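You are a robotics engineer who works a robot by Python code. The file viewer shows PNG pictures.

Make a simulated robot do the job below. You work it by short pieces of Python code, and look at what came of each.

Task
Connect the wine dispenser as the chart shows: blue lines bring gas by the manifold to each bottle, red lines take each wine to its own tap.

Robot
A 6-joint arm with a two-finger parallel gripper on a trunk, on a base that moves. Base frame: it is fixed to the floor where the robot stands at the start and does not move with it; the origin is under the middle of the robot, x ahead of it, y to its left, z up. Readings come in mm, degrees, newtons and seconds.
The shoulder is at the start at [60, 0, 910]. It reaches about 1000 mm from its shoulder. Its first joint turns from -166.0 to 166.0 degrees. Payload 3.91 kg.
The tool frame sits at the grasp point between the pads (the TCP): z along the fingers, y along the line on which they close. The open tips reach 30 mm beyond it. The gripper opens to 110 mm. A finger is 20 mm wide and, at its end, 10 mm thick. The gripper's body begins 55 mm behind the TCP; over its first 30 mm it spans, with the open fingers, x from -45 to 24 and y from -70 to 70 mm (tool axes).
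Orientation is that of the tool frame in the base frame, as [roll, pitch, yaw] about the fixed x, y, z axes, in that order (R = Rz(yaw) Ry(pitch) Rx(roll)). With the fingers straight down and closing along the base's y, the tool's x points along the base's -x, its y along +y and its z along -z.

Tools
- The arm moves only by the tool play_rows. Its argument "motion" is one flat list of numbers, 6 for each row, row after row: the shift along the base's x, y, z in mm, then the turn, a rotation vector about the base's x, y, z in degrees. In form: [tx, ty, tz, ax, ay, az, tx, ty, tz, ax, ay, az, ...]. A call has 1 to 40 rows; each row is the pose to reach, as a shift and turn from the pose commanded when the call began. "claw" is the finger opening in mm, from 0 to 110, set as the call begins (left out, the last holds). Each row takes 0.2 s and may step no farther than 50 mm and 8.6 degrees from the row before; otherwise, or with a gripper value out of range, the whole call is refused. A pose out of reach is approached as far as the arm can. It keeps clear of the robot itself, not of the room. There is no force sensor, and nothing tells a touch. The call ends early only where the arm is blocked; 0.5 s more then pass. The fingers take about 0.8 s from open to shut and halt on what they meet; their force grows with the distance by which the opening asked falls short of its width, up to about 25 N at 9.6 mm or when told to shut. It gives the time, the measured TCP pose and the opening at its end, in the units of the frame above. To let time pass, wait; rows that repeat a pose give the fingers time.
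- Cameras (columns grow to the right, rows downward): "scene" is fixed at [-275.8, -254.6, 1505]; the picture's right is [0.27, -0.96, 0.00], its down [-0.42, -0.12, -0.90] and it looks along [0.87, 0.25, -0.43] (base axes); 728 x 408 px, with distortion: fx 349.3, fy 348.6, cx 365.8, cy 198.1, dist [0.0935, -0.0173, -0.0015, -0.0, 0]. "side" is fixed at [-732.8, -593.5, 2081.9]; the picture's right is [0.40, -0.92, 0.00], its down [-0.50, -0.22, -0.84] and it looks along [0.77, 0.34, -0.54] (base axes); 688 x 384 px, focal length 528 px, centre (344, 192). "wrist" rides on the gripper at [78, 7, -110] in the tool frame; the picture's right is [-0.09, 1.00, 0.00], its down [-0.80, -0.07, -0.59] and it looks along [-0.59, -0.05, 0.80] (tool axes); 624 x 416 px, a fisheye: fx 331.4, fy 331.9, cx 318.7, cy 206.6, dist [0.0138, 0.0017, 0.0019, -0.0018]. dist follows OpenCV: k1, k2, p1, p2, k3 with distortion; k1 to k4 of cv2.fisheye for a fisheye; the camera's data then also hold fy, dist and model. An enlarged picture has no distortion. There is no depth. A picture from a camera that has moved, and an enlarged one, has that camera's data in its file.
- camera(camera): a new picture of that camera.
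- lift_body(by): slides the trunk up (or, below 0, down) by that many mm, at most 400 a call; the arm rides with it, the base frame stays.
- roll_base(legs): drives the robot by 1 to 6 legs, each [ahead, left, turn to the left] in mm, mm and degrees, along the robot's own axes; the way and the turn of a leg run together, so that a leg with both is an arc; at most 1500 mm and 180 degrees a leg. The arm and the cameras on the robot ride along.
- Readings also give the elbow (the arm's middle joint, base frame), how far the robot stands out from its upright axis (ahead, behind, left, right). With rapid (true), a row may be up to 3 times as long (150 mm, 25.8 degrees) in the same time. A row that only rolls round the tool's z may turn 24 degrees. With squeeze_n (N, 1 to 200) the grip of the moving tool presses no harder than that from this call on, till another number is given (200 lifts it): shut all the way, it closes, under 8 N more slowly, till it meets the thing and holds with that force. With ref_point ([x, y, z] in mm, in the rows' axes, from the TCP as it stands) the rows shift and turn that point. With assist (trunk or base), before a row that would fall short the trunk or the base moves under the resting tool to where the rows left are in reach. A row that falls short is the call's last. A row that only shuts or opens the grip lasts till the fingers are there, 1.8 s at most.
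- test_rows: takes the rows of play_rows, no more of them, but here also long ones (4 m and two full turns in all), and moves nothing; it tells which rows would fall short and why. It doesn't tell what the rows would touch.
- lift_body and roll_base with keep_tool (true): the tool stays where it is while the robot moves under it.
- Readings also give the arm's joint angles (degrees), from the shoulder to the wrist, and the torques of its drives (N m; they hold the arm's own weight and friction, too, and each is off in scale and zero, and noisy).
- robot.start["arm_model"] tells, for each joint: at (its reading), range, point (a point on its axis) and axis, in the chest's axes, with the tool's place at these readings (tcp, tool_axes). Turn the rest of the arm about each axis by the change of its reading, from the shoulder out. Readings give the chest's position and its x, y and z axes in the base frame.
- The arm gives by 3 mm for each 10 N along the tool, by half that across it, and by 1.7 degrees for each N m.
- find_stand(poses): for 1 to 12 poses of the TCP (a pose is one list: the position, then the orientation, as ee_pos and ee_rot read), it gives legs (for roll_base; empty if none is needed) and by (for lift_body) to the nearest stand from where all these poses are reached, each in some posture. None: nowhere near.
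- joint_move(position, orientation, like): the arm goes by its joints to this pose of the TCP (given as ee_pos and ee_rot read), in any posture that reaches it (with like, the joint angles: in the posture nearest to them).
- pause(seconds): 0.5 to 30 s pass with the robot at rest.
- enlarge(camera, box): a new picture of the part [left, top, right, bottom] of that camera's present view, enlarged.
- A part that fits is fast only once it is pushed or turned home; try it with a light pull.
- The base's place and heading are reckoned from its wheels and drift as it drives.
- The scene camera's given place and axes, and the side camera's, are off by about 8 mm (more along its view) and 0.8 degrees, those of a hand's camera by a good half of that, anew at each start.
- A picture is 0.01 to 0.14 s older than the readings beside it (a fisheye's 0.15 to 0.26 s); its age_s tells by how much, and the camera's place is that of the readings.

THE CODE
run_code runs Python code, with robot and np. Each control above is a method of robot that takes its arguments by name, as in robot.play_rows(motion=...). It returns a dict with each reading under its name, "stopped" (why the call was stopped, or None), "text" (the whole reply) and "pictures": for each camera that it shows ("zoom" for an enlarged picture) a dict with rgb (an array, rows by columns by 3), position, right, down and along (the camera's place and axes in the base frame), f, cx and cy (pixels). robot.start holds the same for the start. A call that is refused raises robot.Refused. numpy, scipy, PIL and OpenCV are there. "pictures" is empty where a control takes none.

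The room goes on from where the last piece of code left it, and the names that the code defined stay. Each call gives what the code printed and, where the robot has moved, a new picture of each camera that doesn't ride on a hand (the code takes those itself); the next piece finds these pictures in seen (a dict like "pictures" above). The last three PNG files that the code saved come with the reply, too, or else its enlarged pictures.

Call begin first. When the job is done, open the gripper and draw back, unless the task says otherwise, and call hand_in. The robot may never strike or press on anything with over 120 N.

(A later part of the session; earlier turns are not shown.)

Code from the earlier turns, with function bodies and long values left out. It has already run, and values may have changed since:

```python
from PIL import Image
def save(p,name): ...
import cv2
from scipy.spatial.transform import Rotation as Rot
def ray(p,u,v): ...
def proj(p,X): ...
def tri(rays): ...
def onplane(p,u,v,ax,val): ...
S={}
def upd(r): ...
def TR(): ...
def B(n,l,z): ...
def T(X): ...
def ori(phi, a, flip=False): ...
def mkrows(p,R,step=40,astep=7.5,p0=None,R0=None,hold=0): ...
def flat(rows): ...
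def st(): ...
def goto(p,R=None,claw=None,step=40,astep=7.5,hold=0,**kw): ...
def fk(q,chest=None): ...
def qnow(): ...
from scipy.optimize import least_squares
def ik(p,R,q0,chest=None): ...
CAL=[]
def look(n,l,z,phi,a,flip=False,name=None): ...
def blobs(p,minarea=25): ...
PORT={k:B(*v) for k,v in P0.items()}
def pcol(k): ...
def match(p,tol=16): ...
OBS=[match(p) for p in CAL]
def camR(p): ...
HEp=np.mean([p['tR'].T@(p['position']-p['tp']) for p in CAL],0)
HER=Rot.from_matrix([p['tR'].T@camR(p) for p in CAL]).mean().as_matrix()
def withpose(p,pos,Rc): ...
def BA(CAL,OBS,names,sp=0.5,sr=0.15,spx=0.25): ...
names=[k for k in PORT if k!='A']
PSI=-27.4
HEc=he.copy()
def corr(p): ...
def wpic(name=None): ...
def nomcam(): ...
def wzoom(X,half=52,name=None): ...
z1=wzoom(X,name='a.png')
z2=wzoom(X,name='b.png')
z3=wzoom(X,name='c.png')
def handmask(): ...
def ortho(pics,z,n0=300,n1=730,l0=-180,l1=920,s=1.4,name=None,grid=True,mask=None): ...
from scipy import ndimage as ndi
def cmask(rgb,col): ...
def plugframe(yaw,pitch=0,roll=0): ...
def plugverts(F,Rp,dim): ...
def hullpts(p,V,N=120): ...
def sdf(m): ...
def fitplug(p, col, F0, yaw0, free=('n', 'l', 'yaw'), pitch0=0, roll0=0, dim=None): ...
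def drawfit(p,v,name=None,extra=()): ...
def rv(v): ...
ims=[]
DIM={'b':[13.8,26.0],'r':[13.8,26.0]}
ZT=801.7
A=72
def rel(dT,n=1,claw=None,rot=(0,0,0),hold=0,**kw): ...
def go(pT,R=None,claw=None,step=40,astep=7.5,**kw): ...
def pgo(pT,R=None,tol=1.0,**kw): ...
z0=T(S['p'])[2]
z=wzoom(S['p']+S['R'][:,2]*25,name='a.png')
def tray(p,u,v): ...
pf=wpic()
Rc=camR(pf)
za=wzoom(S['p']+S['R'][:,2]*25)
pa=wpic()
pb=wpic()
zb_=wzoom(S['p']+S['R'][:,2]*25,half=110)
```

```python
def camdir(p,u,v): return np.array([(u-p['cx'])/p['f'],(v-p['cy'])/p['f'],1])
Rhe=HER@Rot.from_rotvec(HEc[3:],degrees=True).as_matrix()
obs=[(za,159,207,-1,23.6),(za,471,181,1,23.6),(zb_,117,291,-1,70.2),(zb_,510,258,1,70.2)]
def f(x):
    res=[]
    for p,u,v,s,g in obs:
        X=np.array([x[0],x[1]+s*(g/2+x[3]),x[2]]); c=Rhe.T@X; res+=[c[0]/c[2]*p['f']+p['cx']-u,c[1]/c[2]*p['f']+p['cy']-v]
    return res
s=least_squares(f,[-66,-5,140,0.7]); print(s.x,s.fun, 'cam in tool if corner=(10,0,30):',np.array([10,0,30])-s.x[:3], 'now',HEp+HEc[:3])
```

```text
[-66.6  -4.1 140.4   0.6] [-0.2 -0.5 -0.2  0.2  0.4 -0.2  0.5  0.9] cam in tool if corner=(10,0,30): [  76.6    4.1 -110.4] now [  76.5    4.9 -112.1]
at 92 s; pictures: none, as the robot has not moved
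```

```python
HEp_old=HEp.copy(); het=np.array([76.6,4.1,-110.4])-HEp
def BA2(CAL,OBS,names):
    def unpack(x): return x[:3],x[3:3+3*len(names)].reshape(-1,3),x[3+3*len(names):].reshape(-1,6)
    def f(x):
        hr,P,D=unpack(x); res=[hr/0.5]
        for i,(p,o) in enumerate(zip(CAL,OBS)):
            Rt=camR(p)@HER.T; tp=p['position']-Rt@HEp
            Rt=Rot.from_matrix([Rt,p['tR']]).mean().as_matrix(); tp=(tp+p['tp'])/2
            Rt=Rot.from_rotvec(D[i,3:],degrees=True).as_matrix()@Rt; tp=tp+D[i,:3]
            q=withpose(p,tp+Rt@(HEp+het),Rt@HER@Rot.from_rotvec(hr,degrees=True).as_matrix())
            res+= [D[i,:3]/0.5,D[i,3:]/0.1]
            ks=[k for k in o if k in names]
            if ks: res.append(((proj(q,[P[names.index(k)] for k in ks])-np.array([o[k] for k in ks]))/0.2).ravel())
        return np.concatenate(res)
    s=least_squares(f,np.r_[np.zeros(3),np.concatenate([PORT[k] for k in names]),np.zeros(6*len(CAL))],loss='soft_l1',f_scale=2)
    return unpack(s.x),s
nm=[k for k in names if k!='Vg']
(hr,P,D),s=BA2(CAL,OBS,nm); print(hr.round(2).tolist(),s.cost,D.std(0).round(2).tolist())
for k,X in zip(nm,P): PORT[k]=X
PORT['Vg']=(PORT['Mg']+PORT['Sg'])/2
for k in PORT: print(k,T(PORT[k]),end='; ')
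HEc=np.r_[het,hr]; RHE=HER@Rot.from_rotvec(hr,degrees=True).as_matrix(); PHE=HEp+het
def corr(p):
    Rt=camR(p)@HER.T; tp=np.array(p['position'])-Rt@HEp
    Rt=Rot.from_matrix([Rt,S['R']]).mean().as_matrix(); tp=(tp+S['p'])/2
    q=withpose(p,tp+Rt@PHE,Rt@RHE); q['tp']=tp; q['tR']=Rt; return q
ZT=800.0; ZP=ZT+6.9; ZG=832.7; GB=15.0
def dvec(yaw): return np.array([np.cos(np.radians(yaw)),np.sin(np.radians(yaw)),0])
def grasp_tcp(v,a=A,gb=GB):
    d=dvec(v['yaw']); G=np.array([v['n'],v['l'],ZP])-gb*d
    zg=ZT+1.1+30*np.sin(np.radians(a))+10*np.cos(np.radians(a))
    return G+np.array([0,0,zg-ZP])-d*(zg-ZP)/np.tan(np.radians(a))
def findplug(p,col,n,l,yaw):
    # body centre guess -> fit
    s=5; o=ortho([p],ZP,n-40,n+40,l-40,l+40,s=s,grid=False)
    m=cv2.morphologyEx(cmask(o,col).astype(np.uint8),cv2.MORPH_OPEN,cv2.getStructuringElement(cv2.MORPH_ELLIPSE,(55,55)))
    k,lab,stt,cen=cv2.connectedComponentsWithStats(m)
    i=1+np.argmin([np.linalg.norm(c-200) for c in cen[1:]]); n,l=n+40-cen[i][1]/s,l+40-cen[i][0]/s
    best=None
    for dy in (0,-12,12):
        F=np.array([n,l,ZP])+13*dvec(yaw+dy)
        v=fitplug(p,col,F,yaw+dy)
        if best is None or v['inl']>best['inl']: best=v
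        if v['inl']>0.8: break
    return best
def hover(col,n,l,yaw,claw=24,h=40,name='a.png',a=A):
    v=dict(n=n+13*dvec(yaw)[0],l=l+13*dvec(yaw)[1],yaw=yaw)
    go(grasp_tcp(v,a)+[0,0,h],ori(yaw,a),claw=claw); upd(robot.pause(seconds=0.5))
    z=wzoom(B(n,l,ZP),half=70); v=findplug(z,col,n,l,yaw); print(rv(v))
    c=np.array([v['n'],v['l'],0])-13*dvec(v['yaw'])
    o=ortho([z],ZT+2.5,c[0]-39,c[0]+39,c[1]-39,c[1]+39,s=8)
    d=dvec(v['yaw']); e=np.array([-d[1],d[0],0]); G=np.array([v['n'],v['l'],0])-GB*d
    for sg in (-1,1):
        q=[G+sx*11*d+sg*y*e for sx,y in ((-1,claw/2),(1,claw/2),(1,claw/2+10),(-1,claw/2+10))]
        cv2.polylines(o,[np.array([[(c[1]+39-x[1])*8,(c[0]+39-x[0])*8] for x in q]).astype(np.int32)],True,(0,255,0),1)
    im=drawfit(z,v); o=cv2.resize(o,(624,624))
    Image.fromarray(np.hstack([im,o])).save(name); v['col']=col
    return v
go((560,400,930),ori(0,A),claw=22); go((600,500,900),ori(90,A))
v=hover('b',623,531,90,claw=22); st()
```

```text
[-0.17, -0.1, -0.09] 10.463525757764645 [0.28, 0.27, 0.28, 0.03, 0.03, 0.04]
A [ 714.7  837.7 1092. ]; Mg [ 707.2  700.5 1132. ]; Mw [ 707.1  656.5 1132. ]; Vg [ 707.3  585.6 1132. ]; Vw [ 707.3  541.6 1132.1]; Sg [ 707.5  470.6 1132.1]; Sw [ 707.5  426.6 1132.1]; Gg [ 707.7  355.6 1132.2]; Gw [ 707.8  311.5 1132.2]; tV [ 707.8  193.4 1132.4]; tM [ 707.8  103.5 1132.5]; tG [ 707.5   13.6 1132.7]; tS [ 706.6  -75.  1133.3]; IN [707.4 748.2 872. ]; O1 [707.7 700.3 871.9]; O2 [707.2 585.4 872.4]; O3 [707.9 470.2 872. ]; O4 [707.8 355.5 872.3]; Traceback (most recent call last):
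  File "code20", line 61, in <module>
    v=hover('b',623,531,90,claw=22); st()
  File "code20", line 50, in hover
    z=wzoom(B(n,l,ZP),half=70); v=findplug(z,col,n,l,yaw); print(rv(v))
                                  ~~~~~~~~^^^^^^^^^^^^^^^
  File "code20", line 39, in findplug
    i=1+np.argmin([np.linalg.norm(c-200) for c in cen[1:]]); n,l=n+40-cen[i][1]/s,l+40-cen[i][0]/s
        ~~~~~~~~~^^^^^^^^^^^^^^^^^^^^^^^^^^^^^^^^^^^^^^^^^^
ValueError: attempt to get argmin of an empty sequence
at 100 s; pictures: scene, side, 139_zoom.png
```

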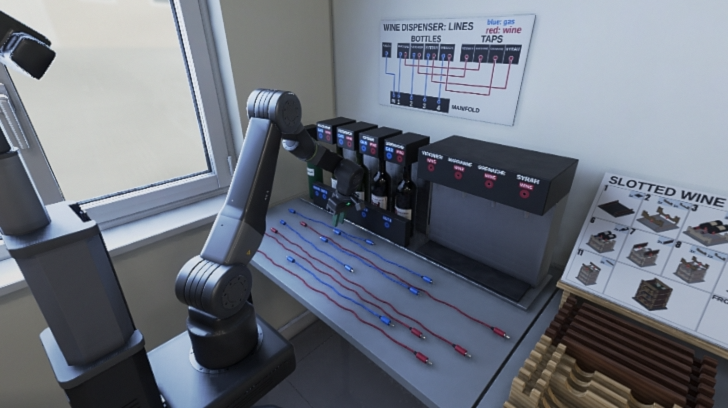

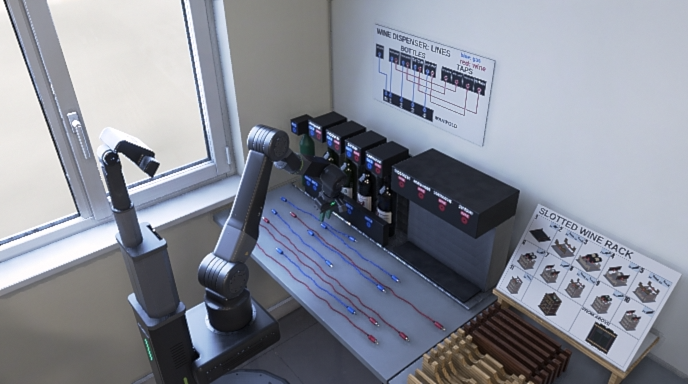

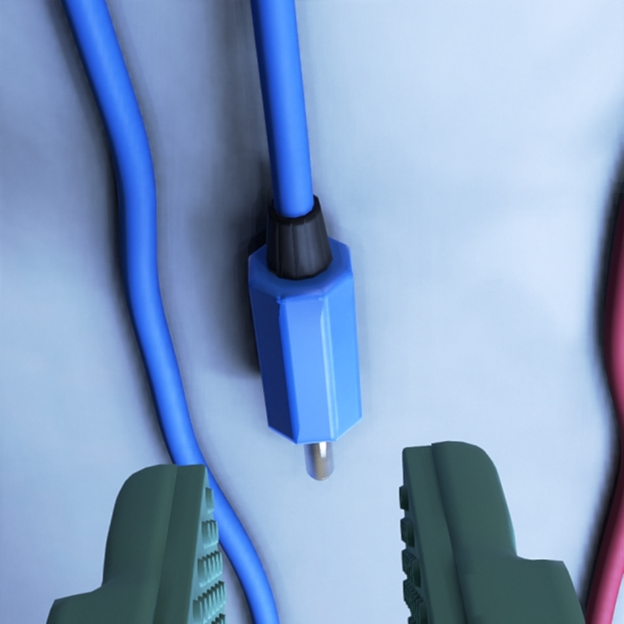

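```python
def cmask(rgb,col):
    im=rgb.astype(np.float32)+1e-3; R_,G_,B_=im[...,0],im[...,1],im[...,2]
    if col=='b':
        d=B_-R_; thr=max(np.median(d[B_>20])+27,72)
        return (((d/B_>0.52)&(B_>75))|(d>thr))&(B_>G_+35)
    return (R_>G_+25)&(R_>B_-5)
v=hover('b',623,531,90,claw=22); st()
```

```text
{'n': 622.21, 'l': 546.79, 'z': 806.9, 'yaw': 90.51, 'pitch': 0.0, 'roll': 0.0, 'w': 13.8, 'L': 26.0, 'inl': 0.63}
T [621.5 520.3 872.7] gap 21.7 j [-16.8, 44.4, 0.0, 77.1, 21.2, 54.6, -83.5] stop None t 101.0
at 101 s; pictures: scene, side, a.png
```

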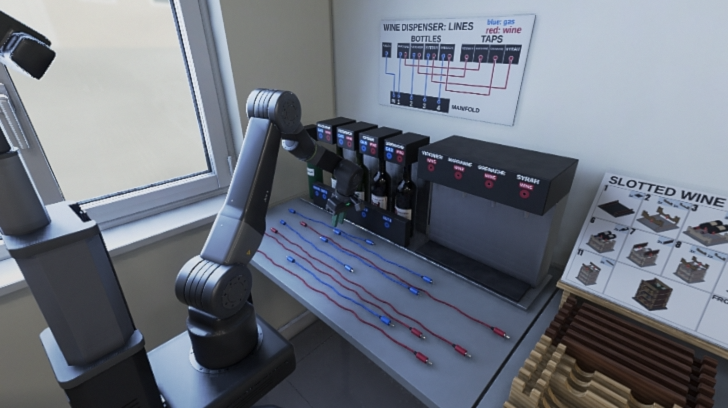

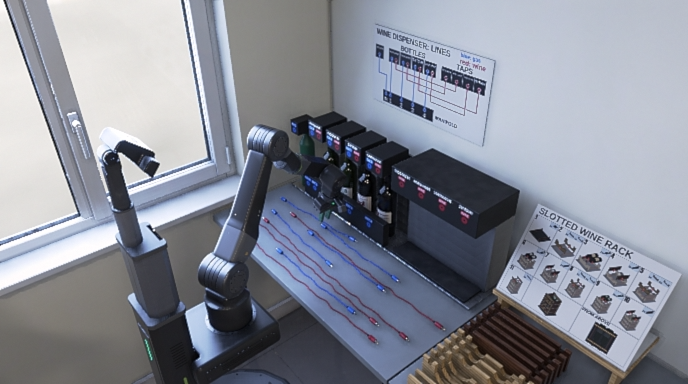

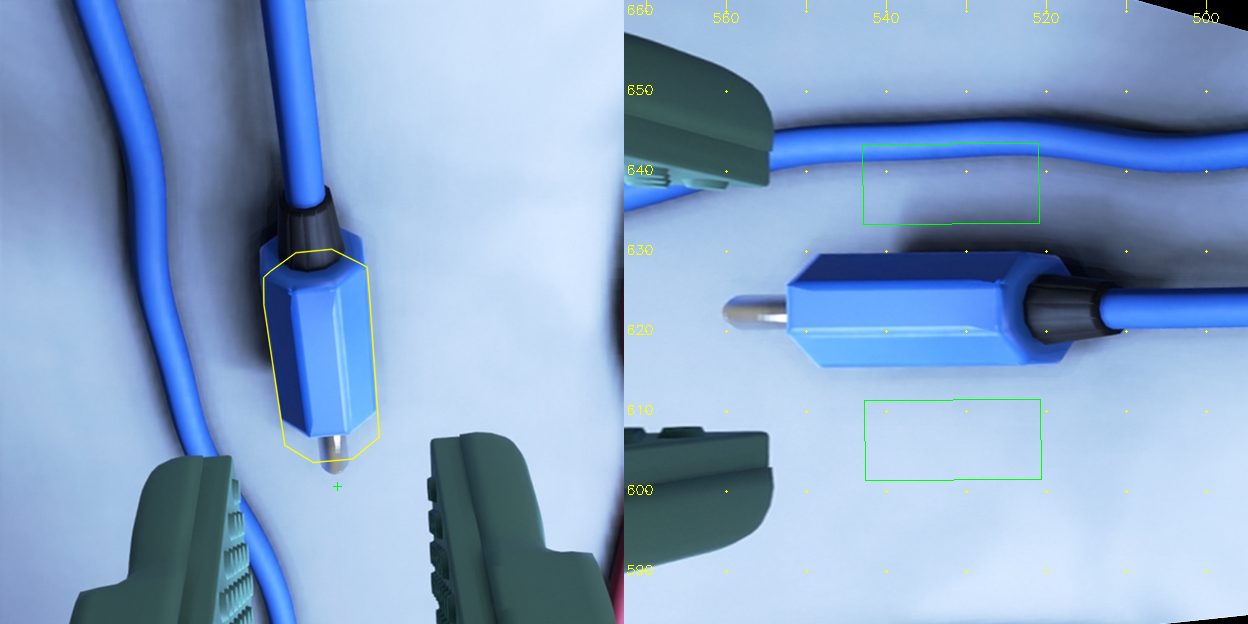

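```python
def bootverts(F,Rp,L):
    a=np.radians(30*np.arange(12)); ring=lambda s,r: np.stack([np.full(12,s),r*np.cos(a),r*np.sin(a)],1)
    return np.concatenate([ring(-L,5.2),ring(-L-9,4.2)])@Rp.T+F
def fingerhulls(p,gap):
    out=[]
    for sg in (-1,1):
        V=np.array([[x,sg*(gap/2+y),z] for x in (-10.3,10.3) for y in (-0.3,11) for z in (-40,30.3)])@p['tR'].T+p['tp']
        out.append(cv2.convexHull(proj(p,V).astype(np.float32)))
    return out
def fitplug(p,col,F0,yaw0,free=('n','l','yaw'),pitch0=0,roll0=0,dim=None,occl=(),scales=(1.5,0.5,0.2)):
    sd=sdf(cv2.morphologyEx(cmask(p['rgb'],col).astype(np.uint8),cv2.MORPH_CLOSE,np.ones((3,3),np.uint8)))
    dim=DIM[col] if dim is None else dim
    v=dict(n=F0[0],l=F0[1],z=F0[2],yaw=yaw0,pitch=pitch0,roll=roll0,w=dim[0],L=dim[1])
    sc=p['f']/np.linalg.norm(B(*F0)-p['position'])
    def pts(x):
        v.update(zip(free,x)); F=B(v['n'],v['l'],v['z']); Rp=plugframe(v['yaw'],v['pitch'],v['roll'])
        return hullpts(p,plugverts(F,Rp,(v['w'],v['L'])))[0],F,Rp
    def f(x):
        q=pts(x)[0]; return ndi.map_coordinates(sd,[q[:,1],q[:,0]],order=1,mode='nearest')/sc
    x=np.array([v[k] for k in free],float); x0=x.copy()
    for fs in scales:
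        q,F,Rp=pts(x); hs=[cv2.convexHull(proj(p,bootverts(F,Rp,v['L'])).astype(np.float32))]+list(occl)
        ok=np.array([all(cv2.pointPolygonTest(h,(float(a),float(b)),False)<0 for h in hs) for a,b in q])
        s=least_squares(lambda y:f(x0+y-1)[ok],x-x0+1,loss='cauchy',f_scale=fs,diff_step=0.03); x=x0+s.x-1
    e=f(x)[ok]; v['inl']=float(np.mean(np.abs(e)<0.35)); return v
def findplug(p,col,n,l,yaw):
    s=5; o=ortho([p],ZP,n-40,n+40,l-40,l+40,s=s,grid=False)
    m=cv2.morphologyEx(cmask(o,col).astype(np.uint8),cv2.MORPH_OPEN,cv2.getStructuringElement(cv2.MORPH_ELLIPSE,(55,55)))
    k,lab,stt,cen=cv2.connectedComponentsWithStats(m)
    i=1+np.argmin([np.linalg.norm(c-200) for c in cen[1:]]); n,l=n+40-cen[i][1]/s,l+40-cen[i][0]/s
    best=None
    for dy,ds in ((0,10.5),(0,8),(0,13),(-12,10.5),(12,10.5),(-25,10.5),(25,10.5)):
        F=np.array([n,l,ZP])+ds*dvec(yaw+dy)
        v=fitplug(p,col,F,yaw+dy)
        if best is None or v['inl']>best['inl']: best=v
        if v['inl']>0.93: break
    return best
def descend(v,side=0.0,a=A,name='b.png'):
    d=dvec(v['yaw']); e=np.array([-d[1],d[0],0]); tp=grasp_tcp(v,a); R=ori(v['yaw'],a)
    go(tp+side*e+[0,0,17],R); upd(robot.pause(seconds=0.5))
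    z=wzoom(S['p']+S['R'][:,2]*32,half=60)
    w=fitplug(z,v['col'],(v['n'],v['l'],ZP),v['yaw'],occl=fingerhulls(z,S['r']['finger_gap'])); print('low',rv(w))
    if w['inl']>0.8: tp=grasp_tcp(w,a)
    else: w=v
    rel(tp+side*e-T(z['tp']),n=2)
    if side: rel(-side*e*0.8)
    upd(robot.pause(seconds=0.5))
    z2=wzoom(S['p']+S['R'][:,2]*27,half=52); print('at',T(z2['tp'])-tp)
    Image.fromarray(np.hstack([drawfit(z,w),drawfit(z2,w)])).save(name)
    w['col']=v['col']; return w
v=hover('b',623,531,90,claw=22); w=descend(v,side=2.5); st()
```

```text
{'n': 623.13, 'l': 542.0, 'z': 806.9, 'yaw': 90.51, 'pitch': 0.0, 'roll': 0.0, 'w': 13.8, 'L': 26.0, 'inl': 1.0}
low {'n': 622.31, 'l': 541.97, 'z': 806.9, 'yaw': 90.52, 'pitch': 0.0, 'roll': 0.0, 'w': 13.8, 'L': 26.0, 'inl': 1.0}
at [-1.  -0.8  0.5]
T [622.5 518.5 833.8] gap 21.7 j [-16.4, 48.1, 0.0, 78.1, 22.7, 50.5, -87.0] stop None t 105.2
at 105 s; pictures: scene, side, a.png, b.png
```

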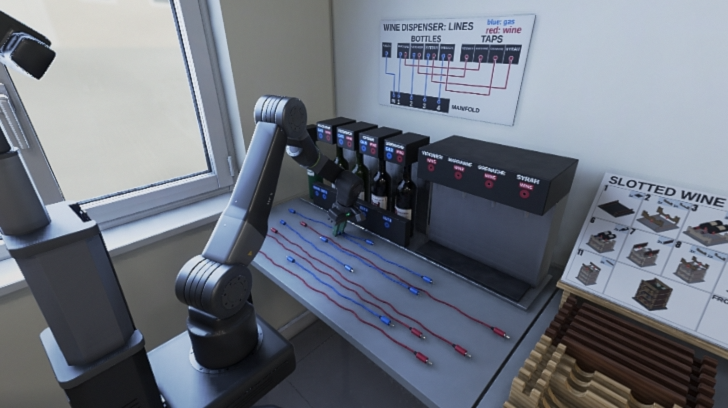

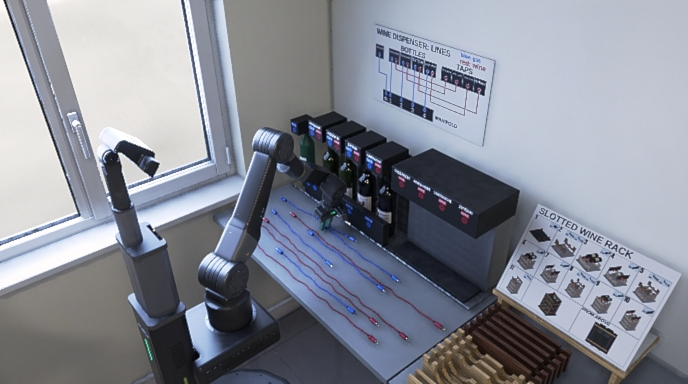

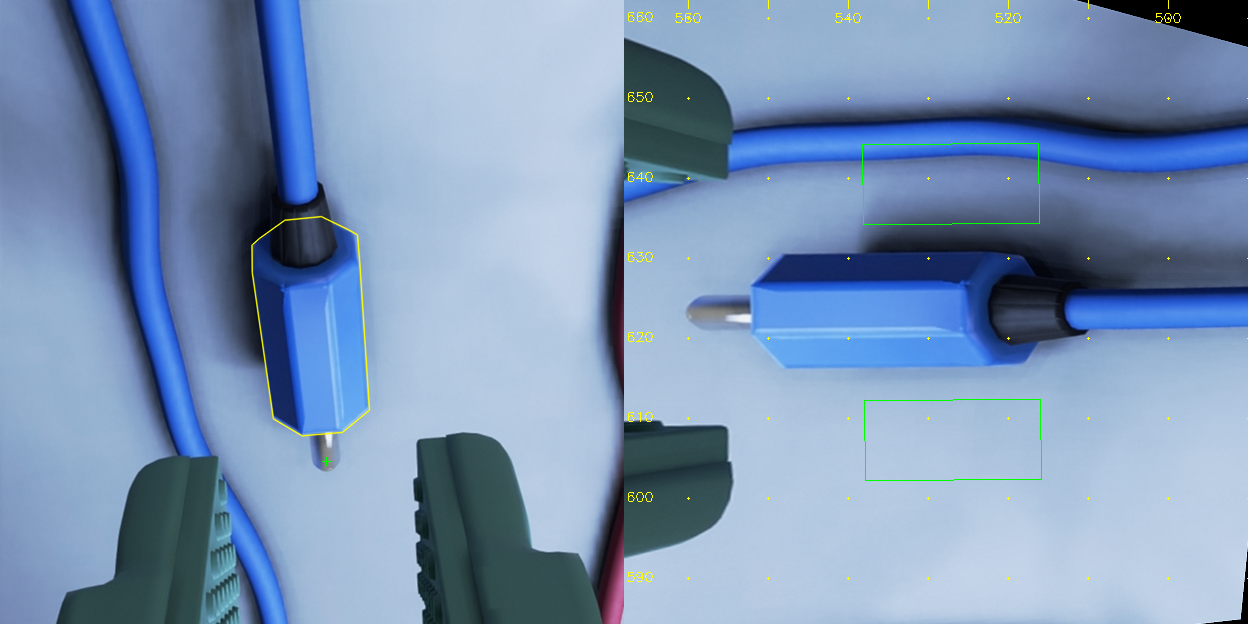

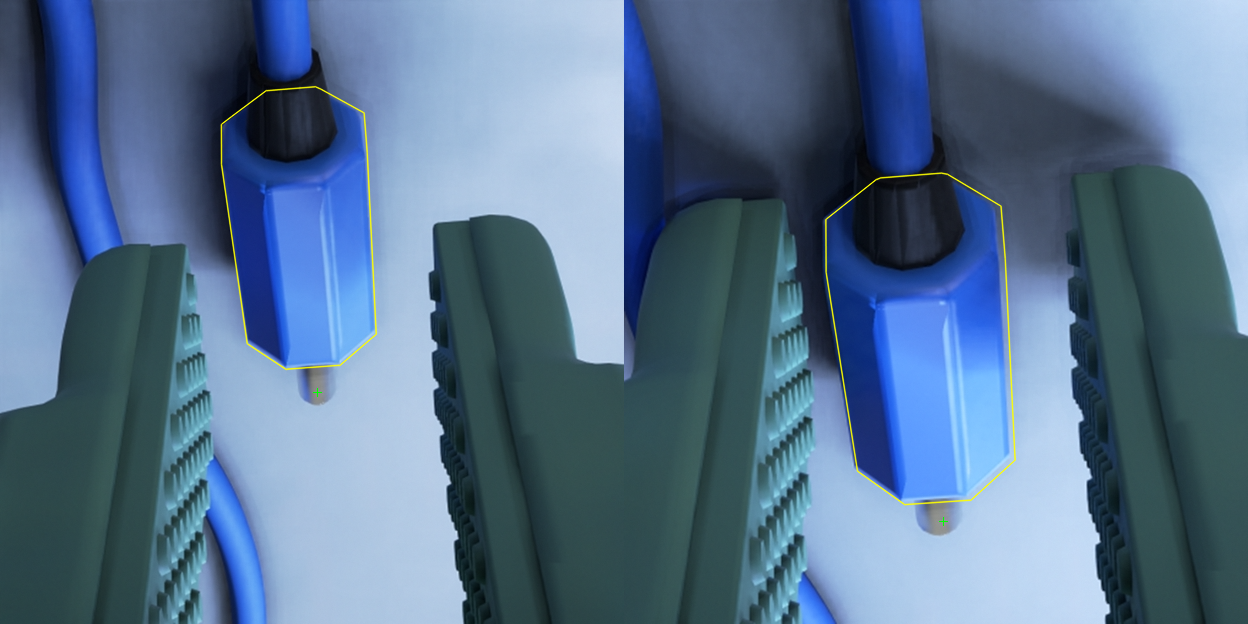

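```python
def canon(p,a=A):
    Rt=ori(0,a); q=withpose(p,Rt@PHE,Rt@RHE); q['tp']=np.zeros(3); q['tR']=Rt; return q
H={}
def handzoom(half=52): return wzoom(S['p']+S['R']@np.array([-6,0,29.]),half=half)
def inhand(col,z=None,free=('n','l','z','yaw','pitch','roll'),init=None,a=A,occ=True):
    z=handzoom() if z is None else z; q=canon(z,a); best=None
    i0=init or dict(n=23.6,l=0,z=-26,yaw=0,pitch=0,roll=0)
    for dn in (0,-2.5,2.5):
        v=fitplug(q,col,(i0['n']+dn,i0['l'],i0['z']),i0['yaw'],free=free,pitch0=i0['pitch'],roll0=i0['roll'],occl=fingerhulls(q,max(S['r']['finger_gap'],12.5)) if occ else (),scales=(1.0,0.4,0.15))
        if best is None or v['inl']>best['inl']: best=v
        if v['inl']>0.93: break
    return best,drawfit(q,best)
v0,i0=inhand('b'); print(rv(v0))
rel((0,0,0),claw=0,hold=3); print(S['r']['finger_gap']); upd(robot.pause(seconds=0.5))
v1,i1=inhand('b'); print(rv(v1))
rel((0,0,25),n=2); rel((-20,0,50),n=2); upd(robot.pause(seconds=0.5)); st()
v2,i2=inhand('b'); print(rv(v2))
Image.fromarray(np.hstack([i0,i1,i2])).save('a.png')
```

```text
{'n': 24.9, 'l': -1.48, 'z': -27.19, 'yaw': -0.37, 'pitch': -0.34, 'roll': -1.43, 'w': 13.8, 'L': 26.0, 'inl': 1.0}
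12.6
{'n': 24.83, 'l': 0.25, 'z': -27.0, 'yaw': -0.57, 'pitch': -0.86, 'roll': 0.29, 'w': 13.8, 'L': 26.0, 'inl': 1.0}
T [602.4 520.  907.5] gap 12.6 j [-17.3, 39.4, 0.0, 79.5, 20.7, 57.0, -82.8] stop None t 109.0
{'n': 25.68, 'l': 0.33, 'z': -27.71, 'yaw': 0.54, 'pitch': 0.02, 'roll': -1.86, 'w': 13.8, 'L': 26.0, 'inl': 0.95}
at 109 s; pictures: scene, side, a.png
```

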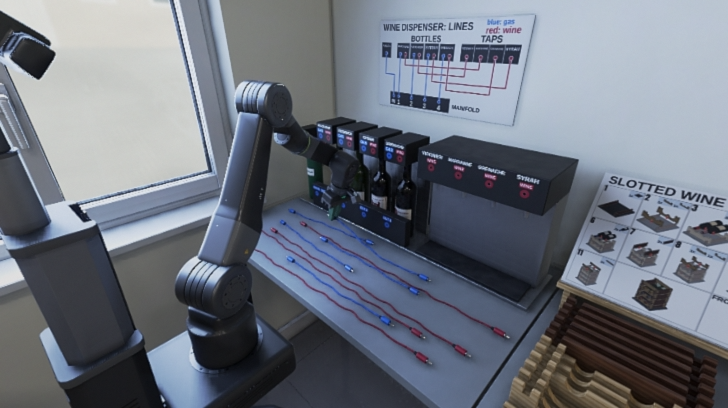

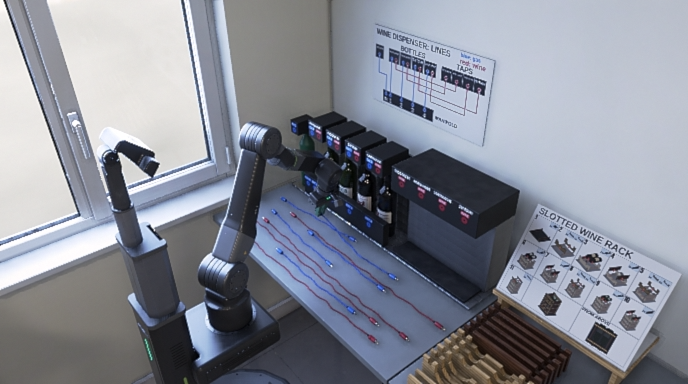

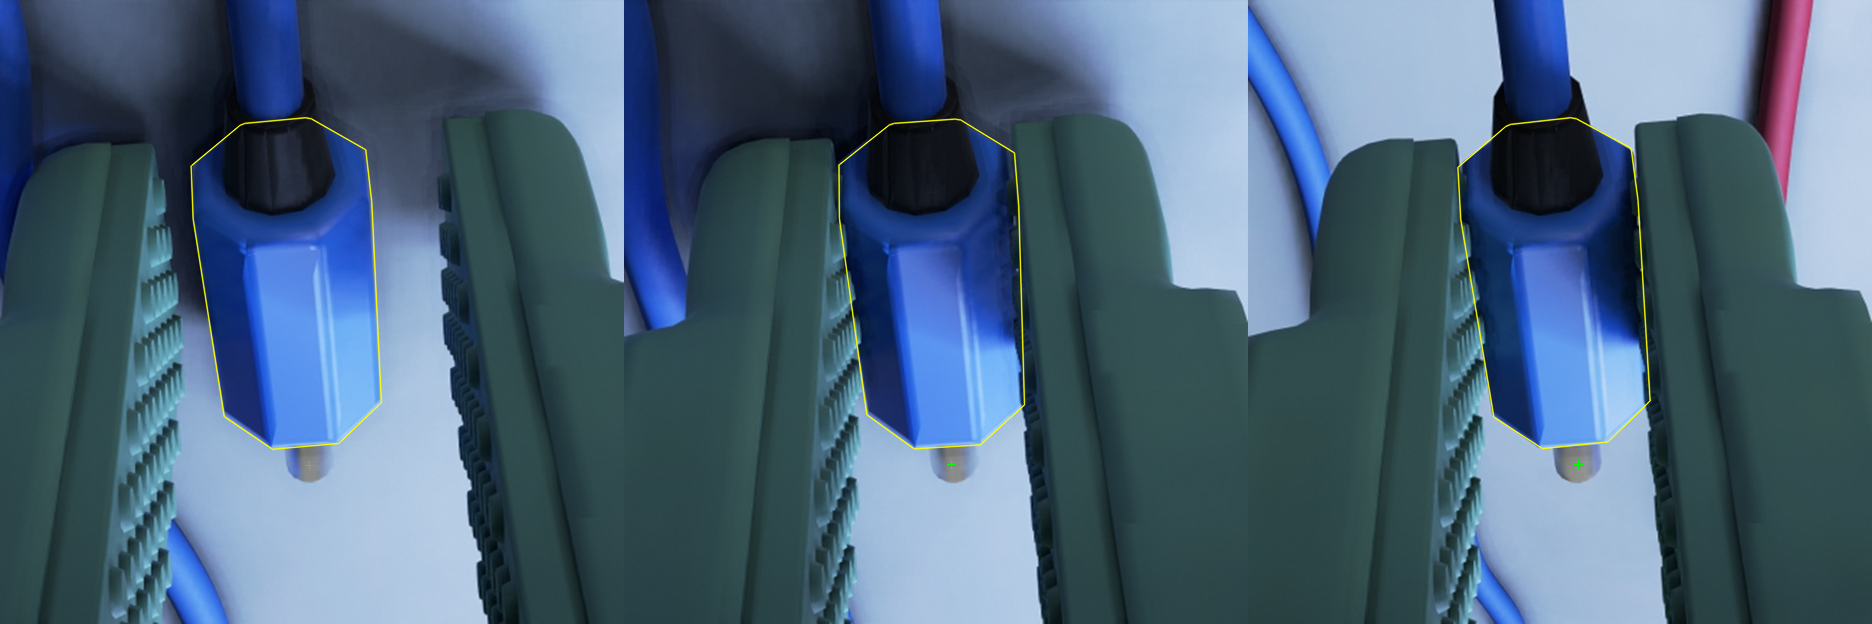

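```python
PIN=13.0
H=dict(n=24.7,l=0.2,z=-26.9,yaw=0,pitch=0,roll=0,w=13.8,L=26)
def tipoff(): return np.array([H['n'],H['l'],H['z']])+T(plugframe(H['yaw'],H['pitch'])[:,0])*PIN
def pre(k,s): return T(PORT[k])-[s,0,0]-tipoff()
go((590,430,920),ori(40,A)); go(pre('O4',50)+[0,0,5],ori(0,A)); print(pgo(pre('O4',22),ori(0,A))); upd(robot.pause(seconds=0.5)); st()
def portzoom(half=52): return wzoom(S['p']+S['R']@np.array([-18,0,29.]),half=half)
q1=portzoom(); wpic('b.png')
rel((15,0,0)); upd(robot.pause(seconds=0.5)); q2=portzoom(); st()
def mark(q,pts):
    im=q['rgb'].copy()
    for X,c in pts: cv2.drawMarker(im,tuple(np.round(proj(q,X)).astype(int).tolist()),c,cv2.MARKER_CROSS,11,1)
    return im
def tipw(q): return q['tp']+q['tR']@ori(0,A).T@B(*tipoff())
Image.fromarray(np.hstack([mark(q,[(PORT['O4'],(255,255,0)),(tipw(q),(0,255,0))]) for q in (q1,q2)])).save('a.png')
```

```text
[ 0.9 -1.3 -1.7]
T [648.7 354.2 897.5] gap 12.6 j [-7.1, 37.9, 0.0, 89.1, -4.1, 35.3, 11.4] stop None t 115.2
T [663.5 356.  899.6] gap 12.6 j [-6.8, 39.3, 0.0, 86.3, -3.9, 36.7, 10.8] stop None t 116.3
at 116 s; pictures: scene, side, b.png, a.png
```

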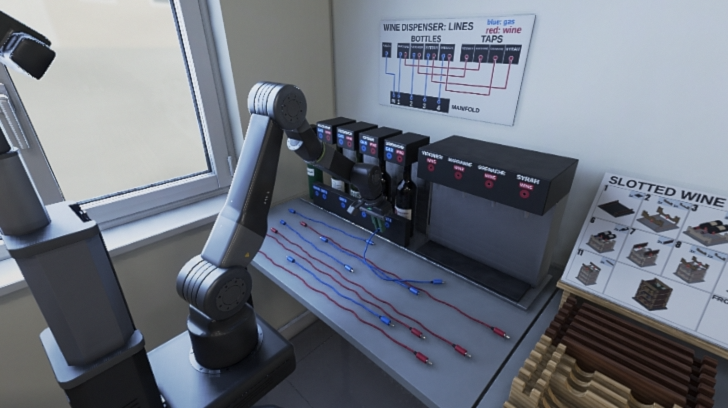

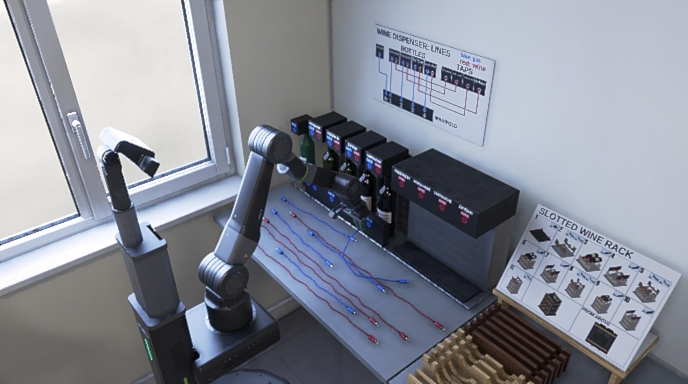

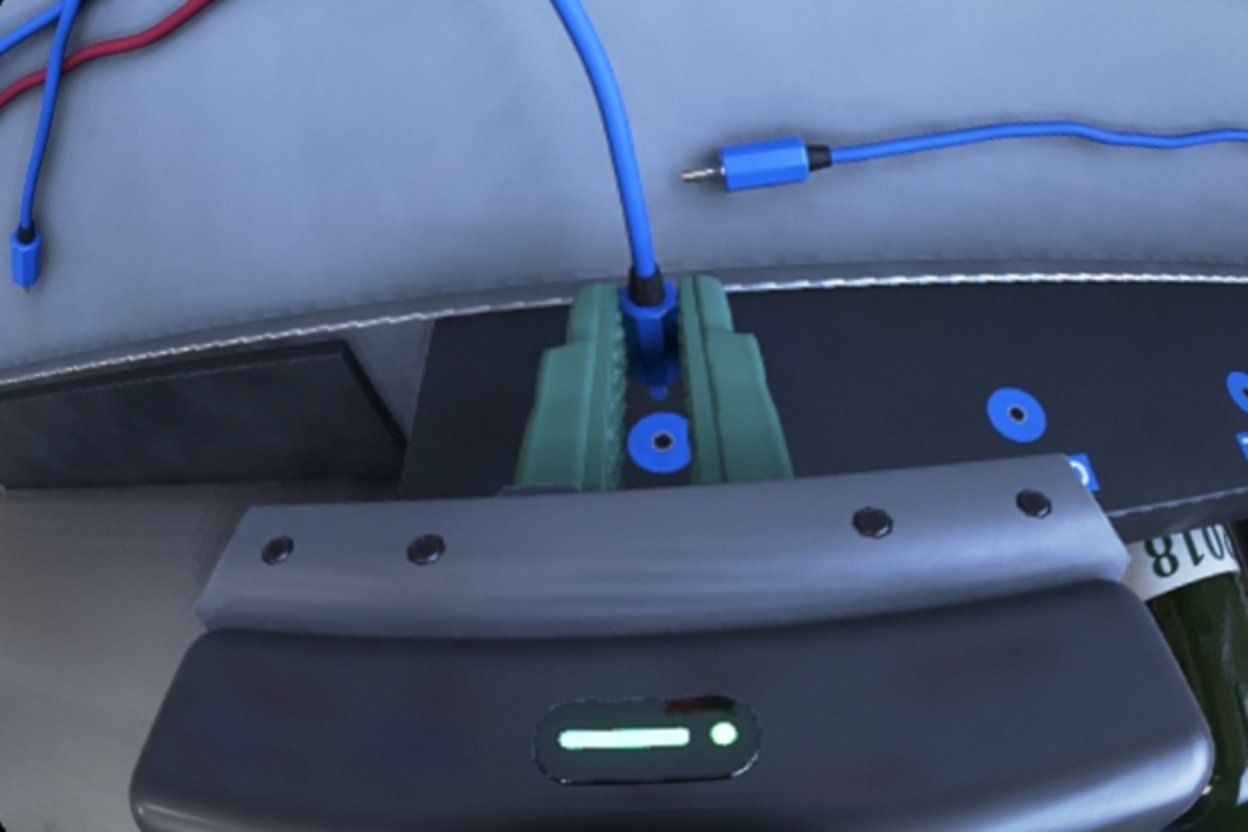

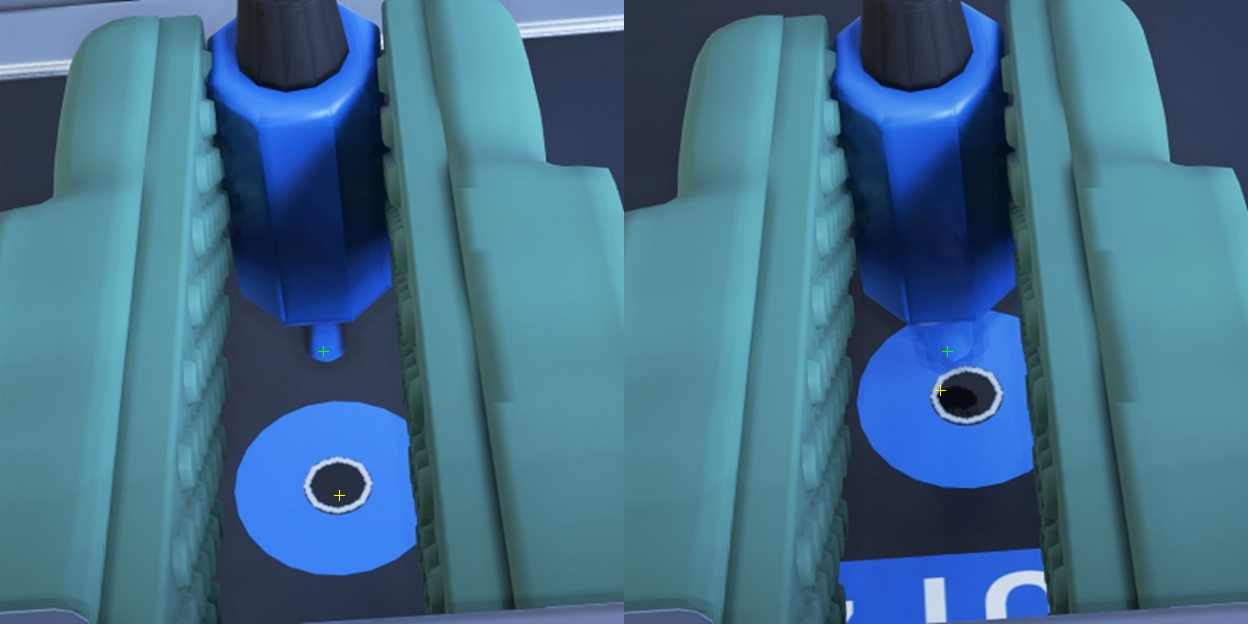

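```python
RING={'b':None,'r':None}
def facemap(q,n,l,z,half=13,s=20):
    N=int(2*half*s)+1; zz,ll=np.meshgrid(z+half-np.arange(N)/s,l+half-np.arange(N)/s,indexing='ij')
    X=np.stack([np.full(zz.size,n),ll.ravel(),zz.ravel()],1)@TR().T
    uv=proj(q,X).astype(np.float32).reshape(N,N,2)
    return cv2.remap(q['rgb'],uv[...,0],uv[...,1],cv2.INTER_CUBIC)
def fitport(z,k):
    # port centre in the canonical hand frame; first with the plane from the pose, then by ring size
    q=canon(z); col=pcol(k)
    Pc=T(ori(0,A)@z['tR'].T@(PORT[k]-z['tp'])); s=20; half=14
    o=facemap(q,*Pc,half=half,s=s).astype(np.float32); N=o.shape[0]
    sc=(o[...,2]-o[...,0]) if col=='b' else (o[...,0]-o[...,1])
    r0=3.0 if col=='b' else 3.9
    yy,xx=np.mgrid[-110:111,-110:111]; rr=np.hypot(xx,yy)/s
    wh=o.min(2); ker=np.exp(-((rr-r0)/0.22)**2); ker/=ker.sum(); k2=((np.abs(rr-r0)>0.5)&(np.abs(rr-r0)<1.0)).astype(float); ker-=k2/k2.sum()
    resp=cv2.filter2D(wh,-1,ker.astype(np.float32)); c=N//2; m=6*s
    sub=resp[c-m:c+m+1,c-m:c+m+1]; iy,ix=np.unravel_index(np.argmax(sub),sub.shape); cy,cx=iy+c-m,ix+c-m
    ang=np.radians(np.arange(0,360,3)); rs=np.arange(7,12,0.05)
    prof=ndi.map_coordinates(sc,[cy+np.outer(np.sin(ang),rs)*s,cx+np.outer(np.cos(ang),rs)*s],order=1,mode='nearest')
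    lum=ndi.map_coordinates(o[...,1],[cy+np.outer(np.sin(ang),rs)*s,cx+np.outer(np.cos(ang),rs)*s],order=1,mode='nearest')
    lev=np.percentile(prof[:,:10].mean(1),70); E=[]
    for a_,pr in zip(ang,prof):
        if pr[:10].mean()<0.75*lev: continue
        lo=np.median(pr[-15:]); hi=np.median(pr[:10])
        if lo>0.35*lev: continue
        j=np.argmax(pr<(lo+hi)/2); E.append((a_,rs[j]-0.05*((lo+hi)/2-pr[j])/(pr[j-1]-pr[j]+1e-6)))
    E=np.array(E); rad=np.nan; ni=0; dc=np.zeros(2)
    if len(E)>20:
        rm=np.percentile(E[:,1],65); G=E[np.abs(E[:,1]-rm)<0.3]
        M=np.stack([np.ones(len(G)),np.cos(G[:,0]),np.sin(G[:,0])],1)
        sol=np.linalg.lstsq(np.vstack([M,[[0,2,0],[0,0,2]]]),np.r_[G[:,1],0,0],rcond=None)[0]; rad=sol[0]; dc=sol[1:]; ni=len(G)
    P=np.array([Pc[0],Pc[1]+half-cx/s,Pc[2]+half-cy/s])
    return dict(P=P,Pc=Pc,rad=rad,ni=ni,dc=dc,resp=float(sub.max()),cam=T(q['position']))
for q in (q1,q2):
    f_=fitport(q,'O4'); print(f_, 'rel to tip',f_['P']-tipoff(), round(f_['rad'],3))
```

```text
{'P': array([ 59.2,   0.4, -26.1]), 'Pc': array([ 59.2,   0.5, -24.8]), 'rad': np.float64(10.487897456147419), 'ni': 91, 'dc': array([ 0. , -0.1]), 'resp': 120.62897491455078, 'cam': array([-107. ,    4.1,   81.3])} rel to tip [21.5  0.2  0.8] 10.488
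{'P': array([ 44.1,   1.6, -26.4]), 'Pc': array([ 44.1,  -0.9, -27.1]), 'rad': np.float64(10.4569962324932), 'ni': 66, 'dc': array([-0. , -0.1]), 'resp': 110.89439392089844, 'cam': array([-107. ,    4.1,   81.3])} rel to tip [6.4 1.4 0.5] 10.457
at 116 s; pictures: none, as the robot has not moved
```

```python
def measure(k):
    upd(robot.pause(seconds=0.5)); q=portzoom(); f_=fitport(q,k); d=f_['P']-tipoff()
    print('  port-tip',d.round(2).tolist(),'rad %.2f'%f_['rad'],f_['ni'],'resp %.0f'%f_['resp'],'tcp',T(q['tp']))
    return d,q,f_
rel((1,1.4,0.5)); d,qa,_=measure('O4')
rel((1.5,d[1],d[2])); d,qb,_=measure('O4')
rel((1.5,d[1],d[2])); d,qc,_=measure('O4')
Image.fromarray(np.hstack([q['rgb'] for q in (qa,qb,qc)])).save('a.png')
```

```text
port-tip [6.15, -1.22, 0.58] rad 10.48 58 resp 113 tcp [664.  356.2 898.3]
  port-tip [4.84, -0.59, 0.24] rad 10.50 53 resp 94 tcp [665.4 355.7 899. ]
  port-tip [3.87, -0.03, -0.37] rad 10.53 53 resp 75 tcp [666.3 355.3 898.9]
at 119 s; pictures: scene, side, a.png
```

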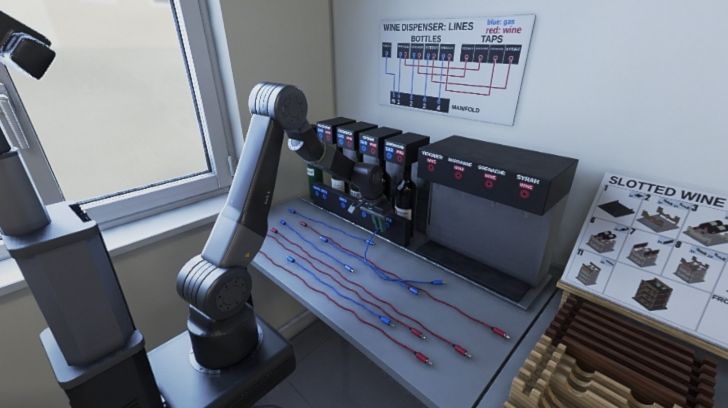

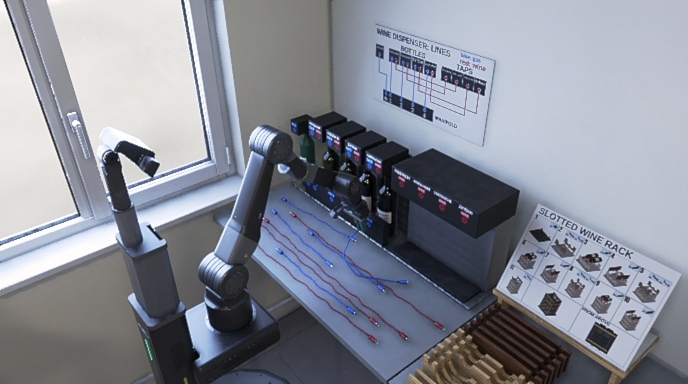

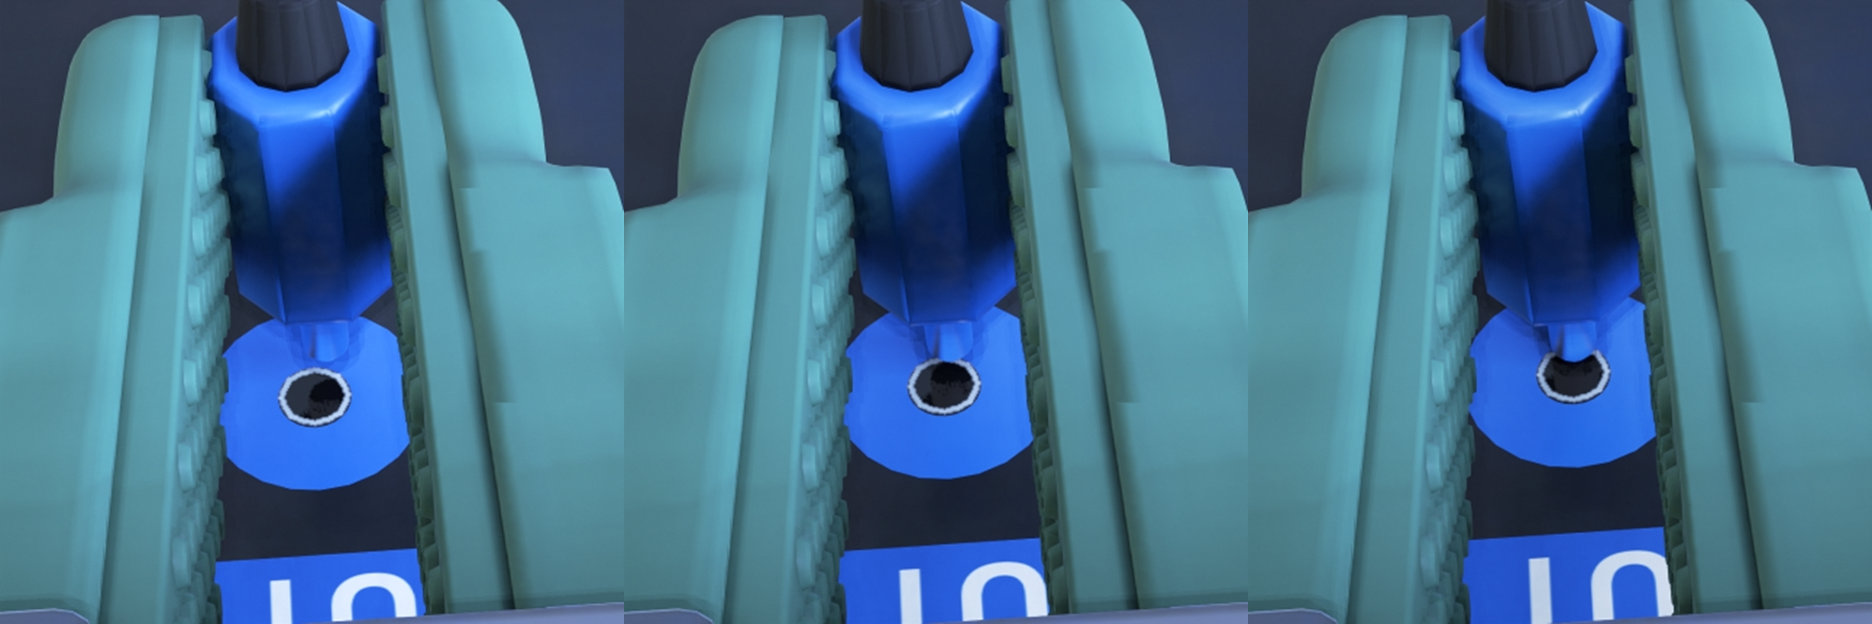

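```python
ims=[]
for dn in (7,5,4):
    r=rel((dn,0,0),n=2); upd(robot.pause(seconds=0.5)); q=portzoom(); ims.append(q['rgb'])
    print(T(q['tp']),'tip depth',round(T(tipw(q))[0]-T(PORT['O4'])[0],1),S['r']['joint torques'],S['r']['ee_rot'])
Image.fromarray(np.hstack(ims)).save('a.png')
def szoom(X,half=30,cam='scene',name=None):
    u,v=proj(robot.start['pictures'][cam],X)
    p=robot.enlarge(camera=cam,box=[int(u-2*half),int(v-half*1.12),int(u+2*half),int(v+half*1.12)])['pictures']['zoom']
    if name: save(p,name)
    return p
szoom(PORT['O4'],name='b.png')
```

```text
[668.3 354.7 899.1] tip depth -2.2 [-0.07, -20.46, -0.26, -12.36, -1.66, -3.01, 0.04] [179.8, 17.1, 152.6]
[668.1 355.3 898.6] tip depth -2.6 [-0.41, -20.24, 0.17, -15.96, -1.91, -4.74, 0.05] [179.9, 16.7, 152.7]
[671.1 355.3 898.7] tip depth -0.0 [0.01, -23.06, 0.26, -20.6, -2.69, -6.86, 0.06] [179.9, 15.8, 152.7]
at 123 s; pictures: scene, side, a.png, b.png
```

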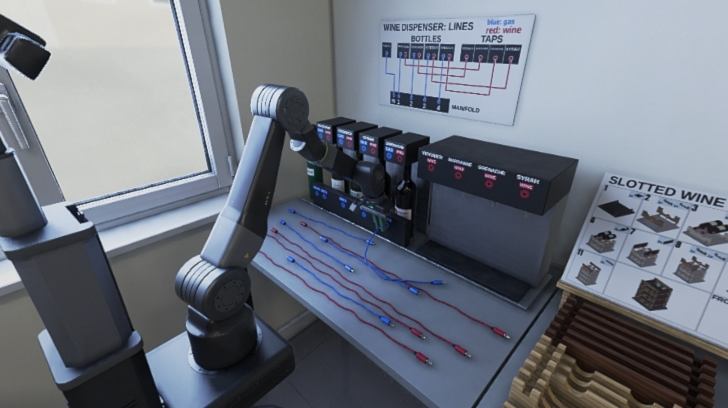

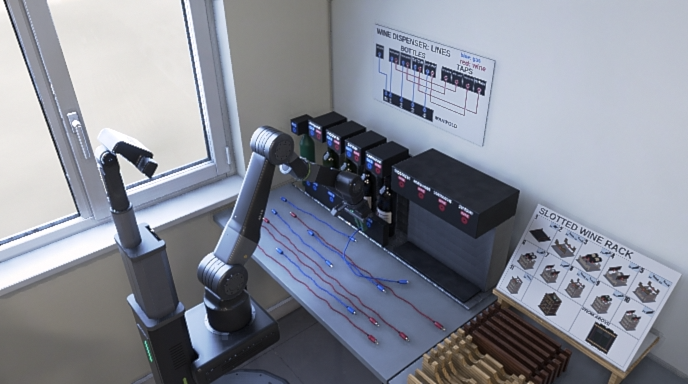

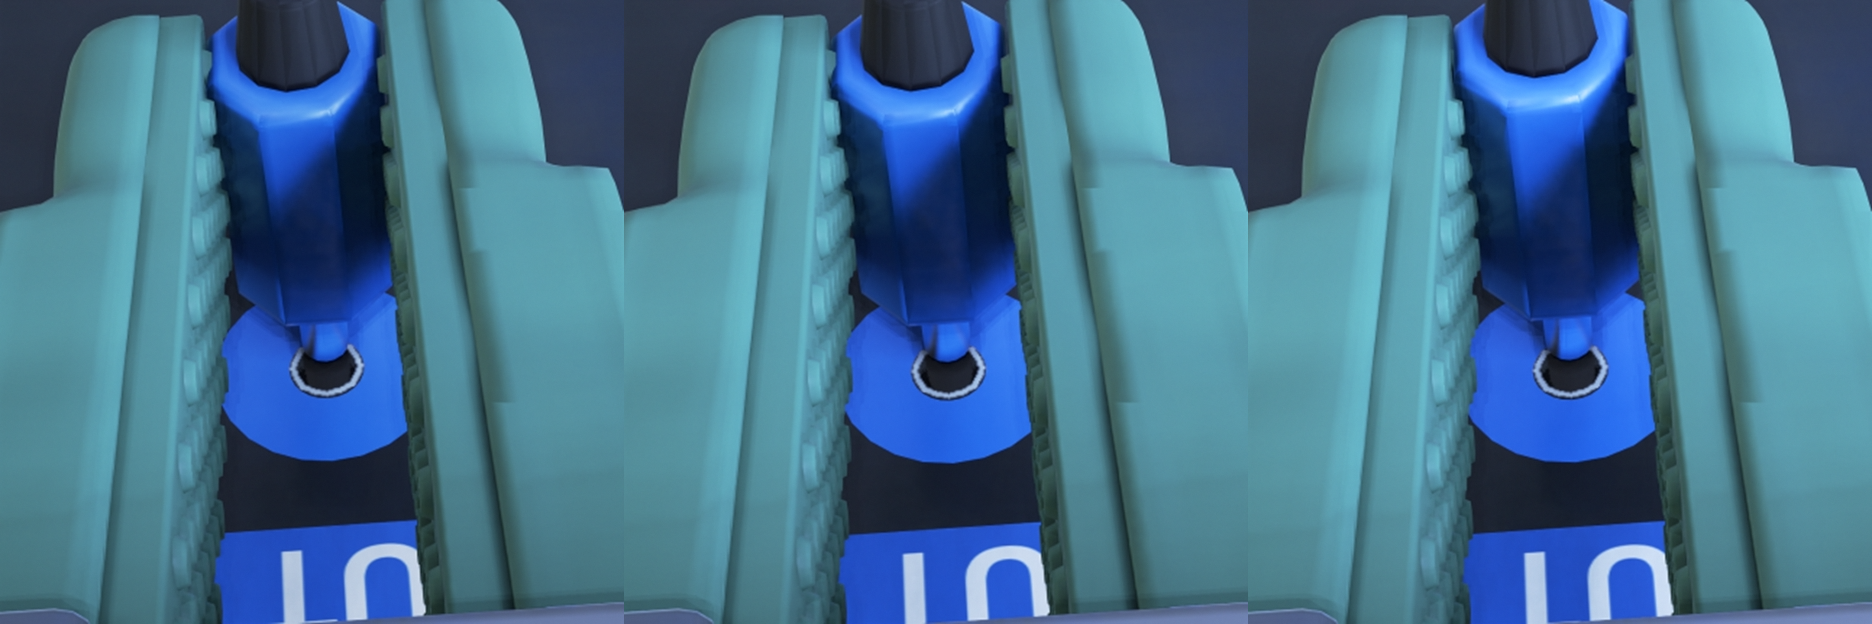

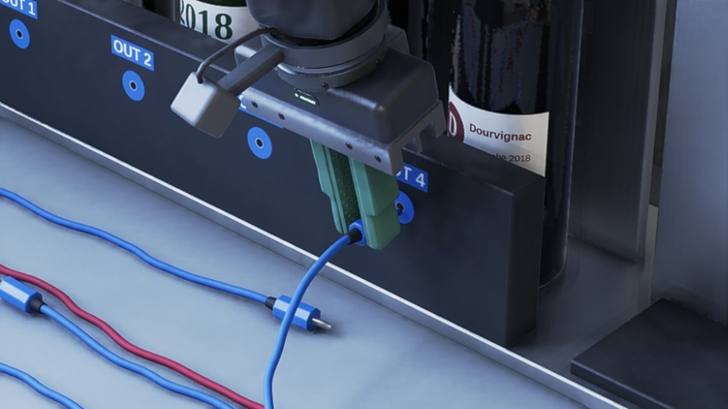

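```python
print(fitport(q,'O4'))
r=rel((-19,0,0),n=3); d,qa,f_=measure('O4'); print(S['r']['joint torques'])
hz=handzoom(); v3,i3=inhand('b',hz,init=H); print(rv(v3))
def hcrop(q,box=(250,270,400,420),sc=4): 
    return cv2.resize(q['rgb'][box[1]:box[3],box[0]:box[2]],None,fx=sc,fy=sc,interpolation=cv2.INTER_CUBIC)
Image.fromarray(np.hstack([hcrop(q1),hcrop(qa),hcrop(q)])).save('a.png')
Image.fromarray(i3).save('b.png')
```

```text
{'P': array([ 37.6,   0. , -25. ]), 'Pc': array([ 37.6,   0.1, -25. ]), 'rad': np.float64(10.30503685088451), 'ni': 41, 'dc': array([ 0. , -0.1]), 'resp': 70.97930908203125, 'cam': array([-107. ,    4.1,   81.3])}
  port-tip [5.71, -1.32, -0.17] rad 10.48 55 resp 103 tcp [664.5 357.1 898.9]
[-0.24, -19.91, -0.01, -6.86, -0.91, -0.18, 0.14]
{'n': 25.2, 'l': 0.32, 'z': -27.65, 'yaw': 0.49, 'pitch': 3.77, 'roll': -1.13, 'w': 13.8, 'L': 26.0, 'inl': 0.58}
at 125 s; pictures: scene, side, a.png, b.png
```

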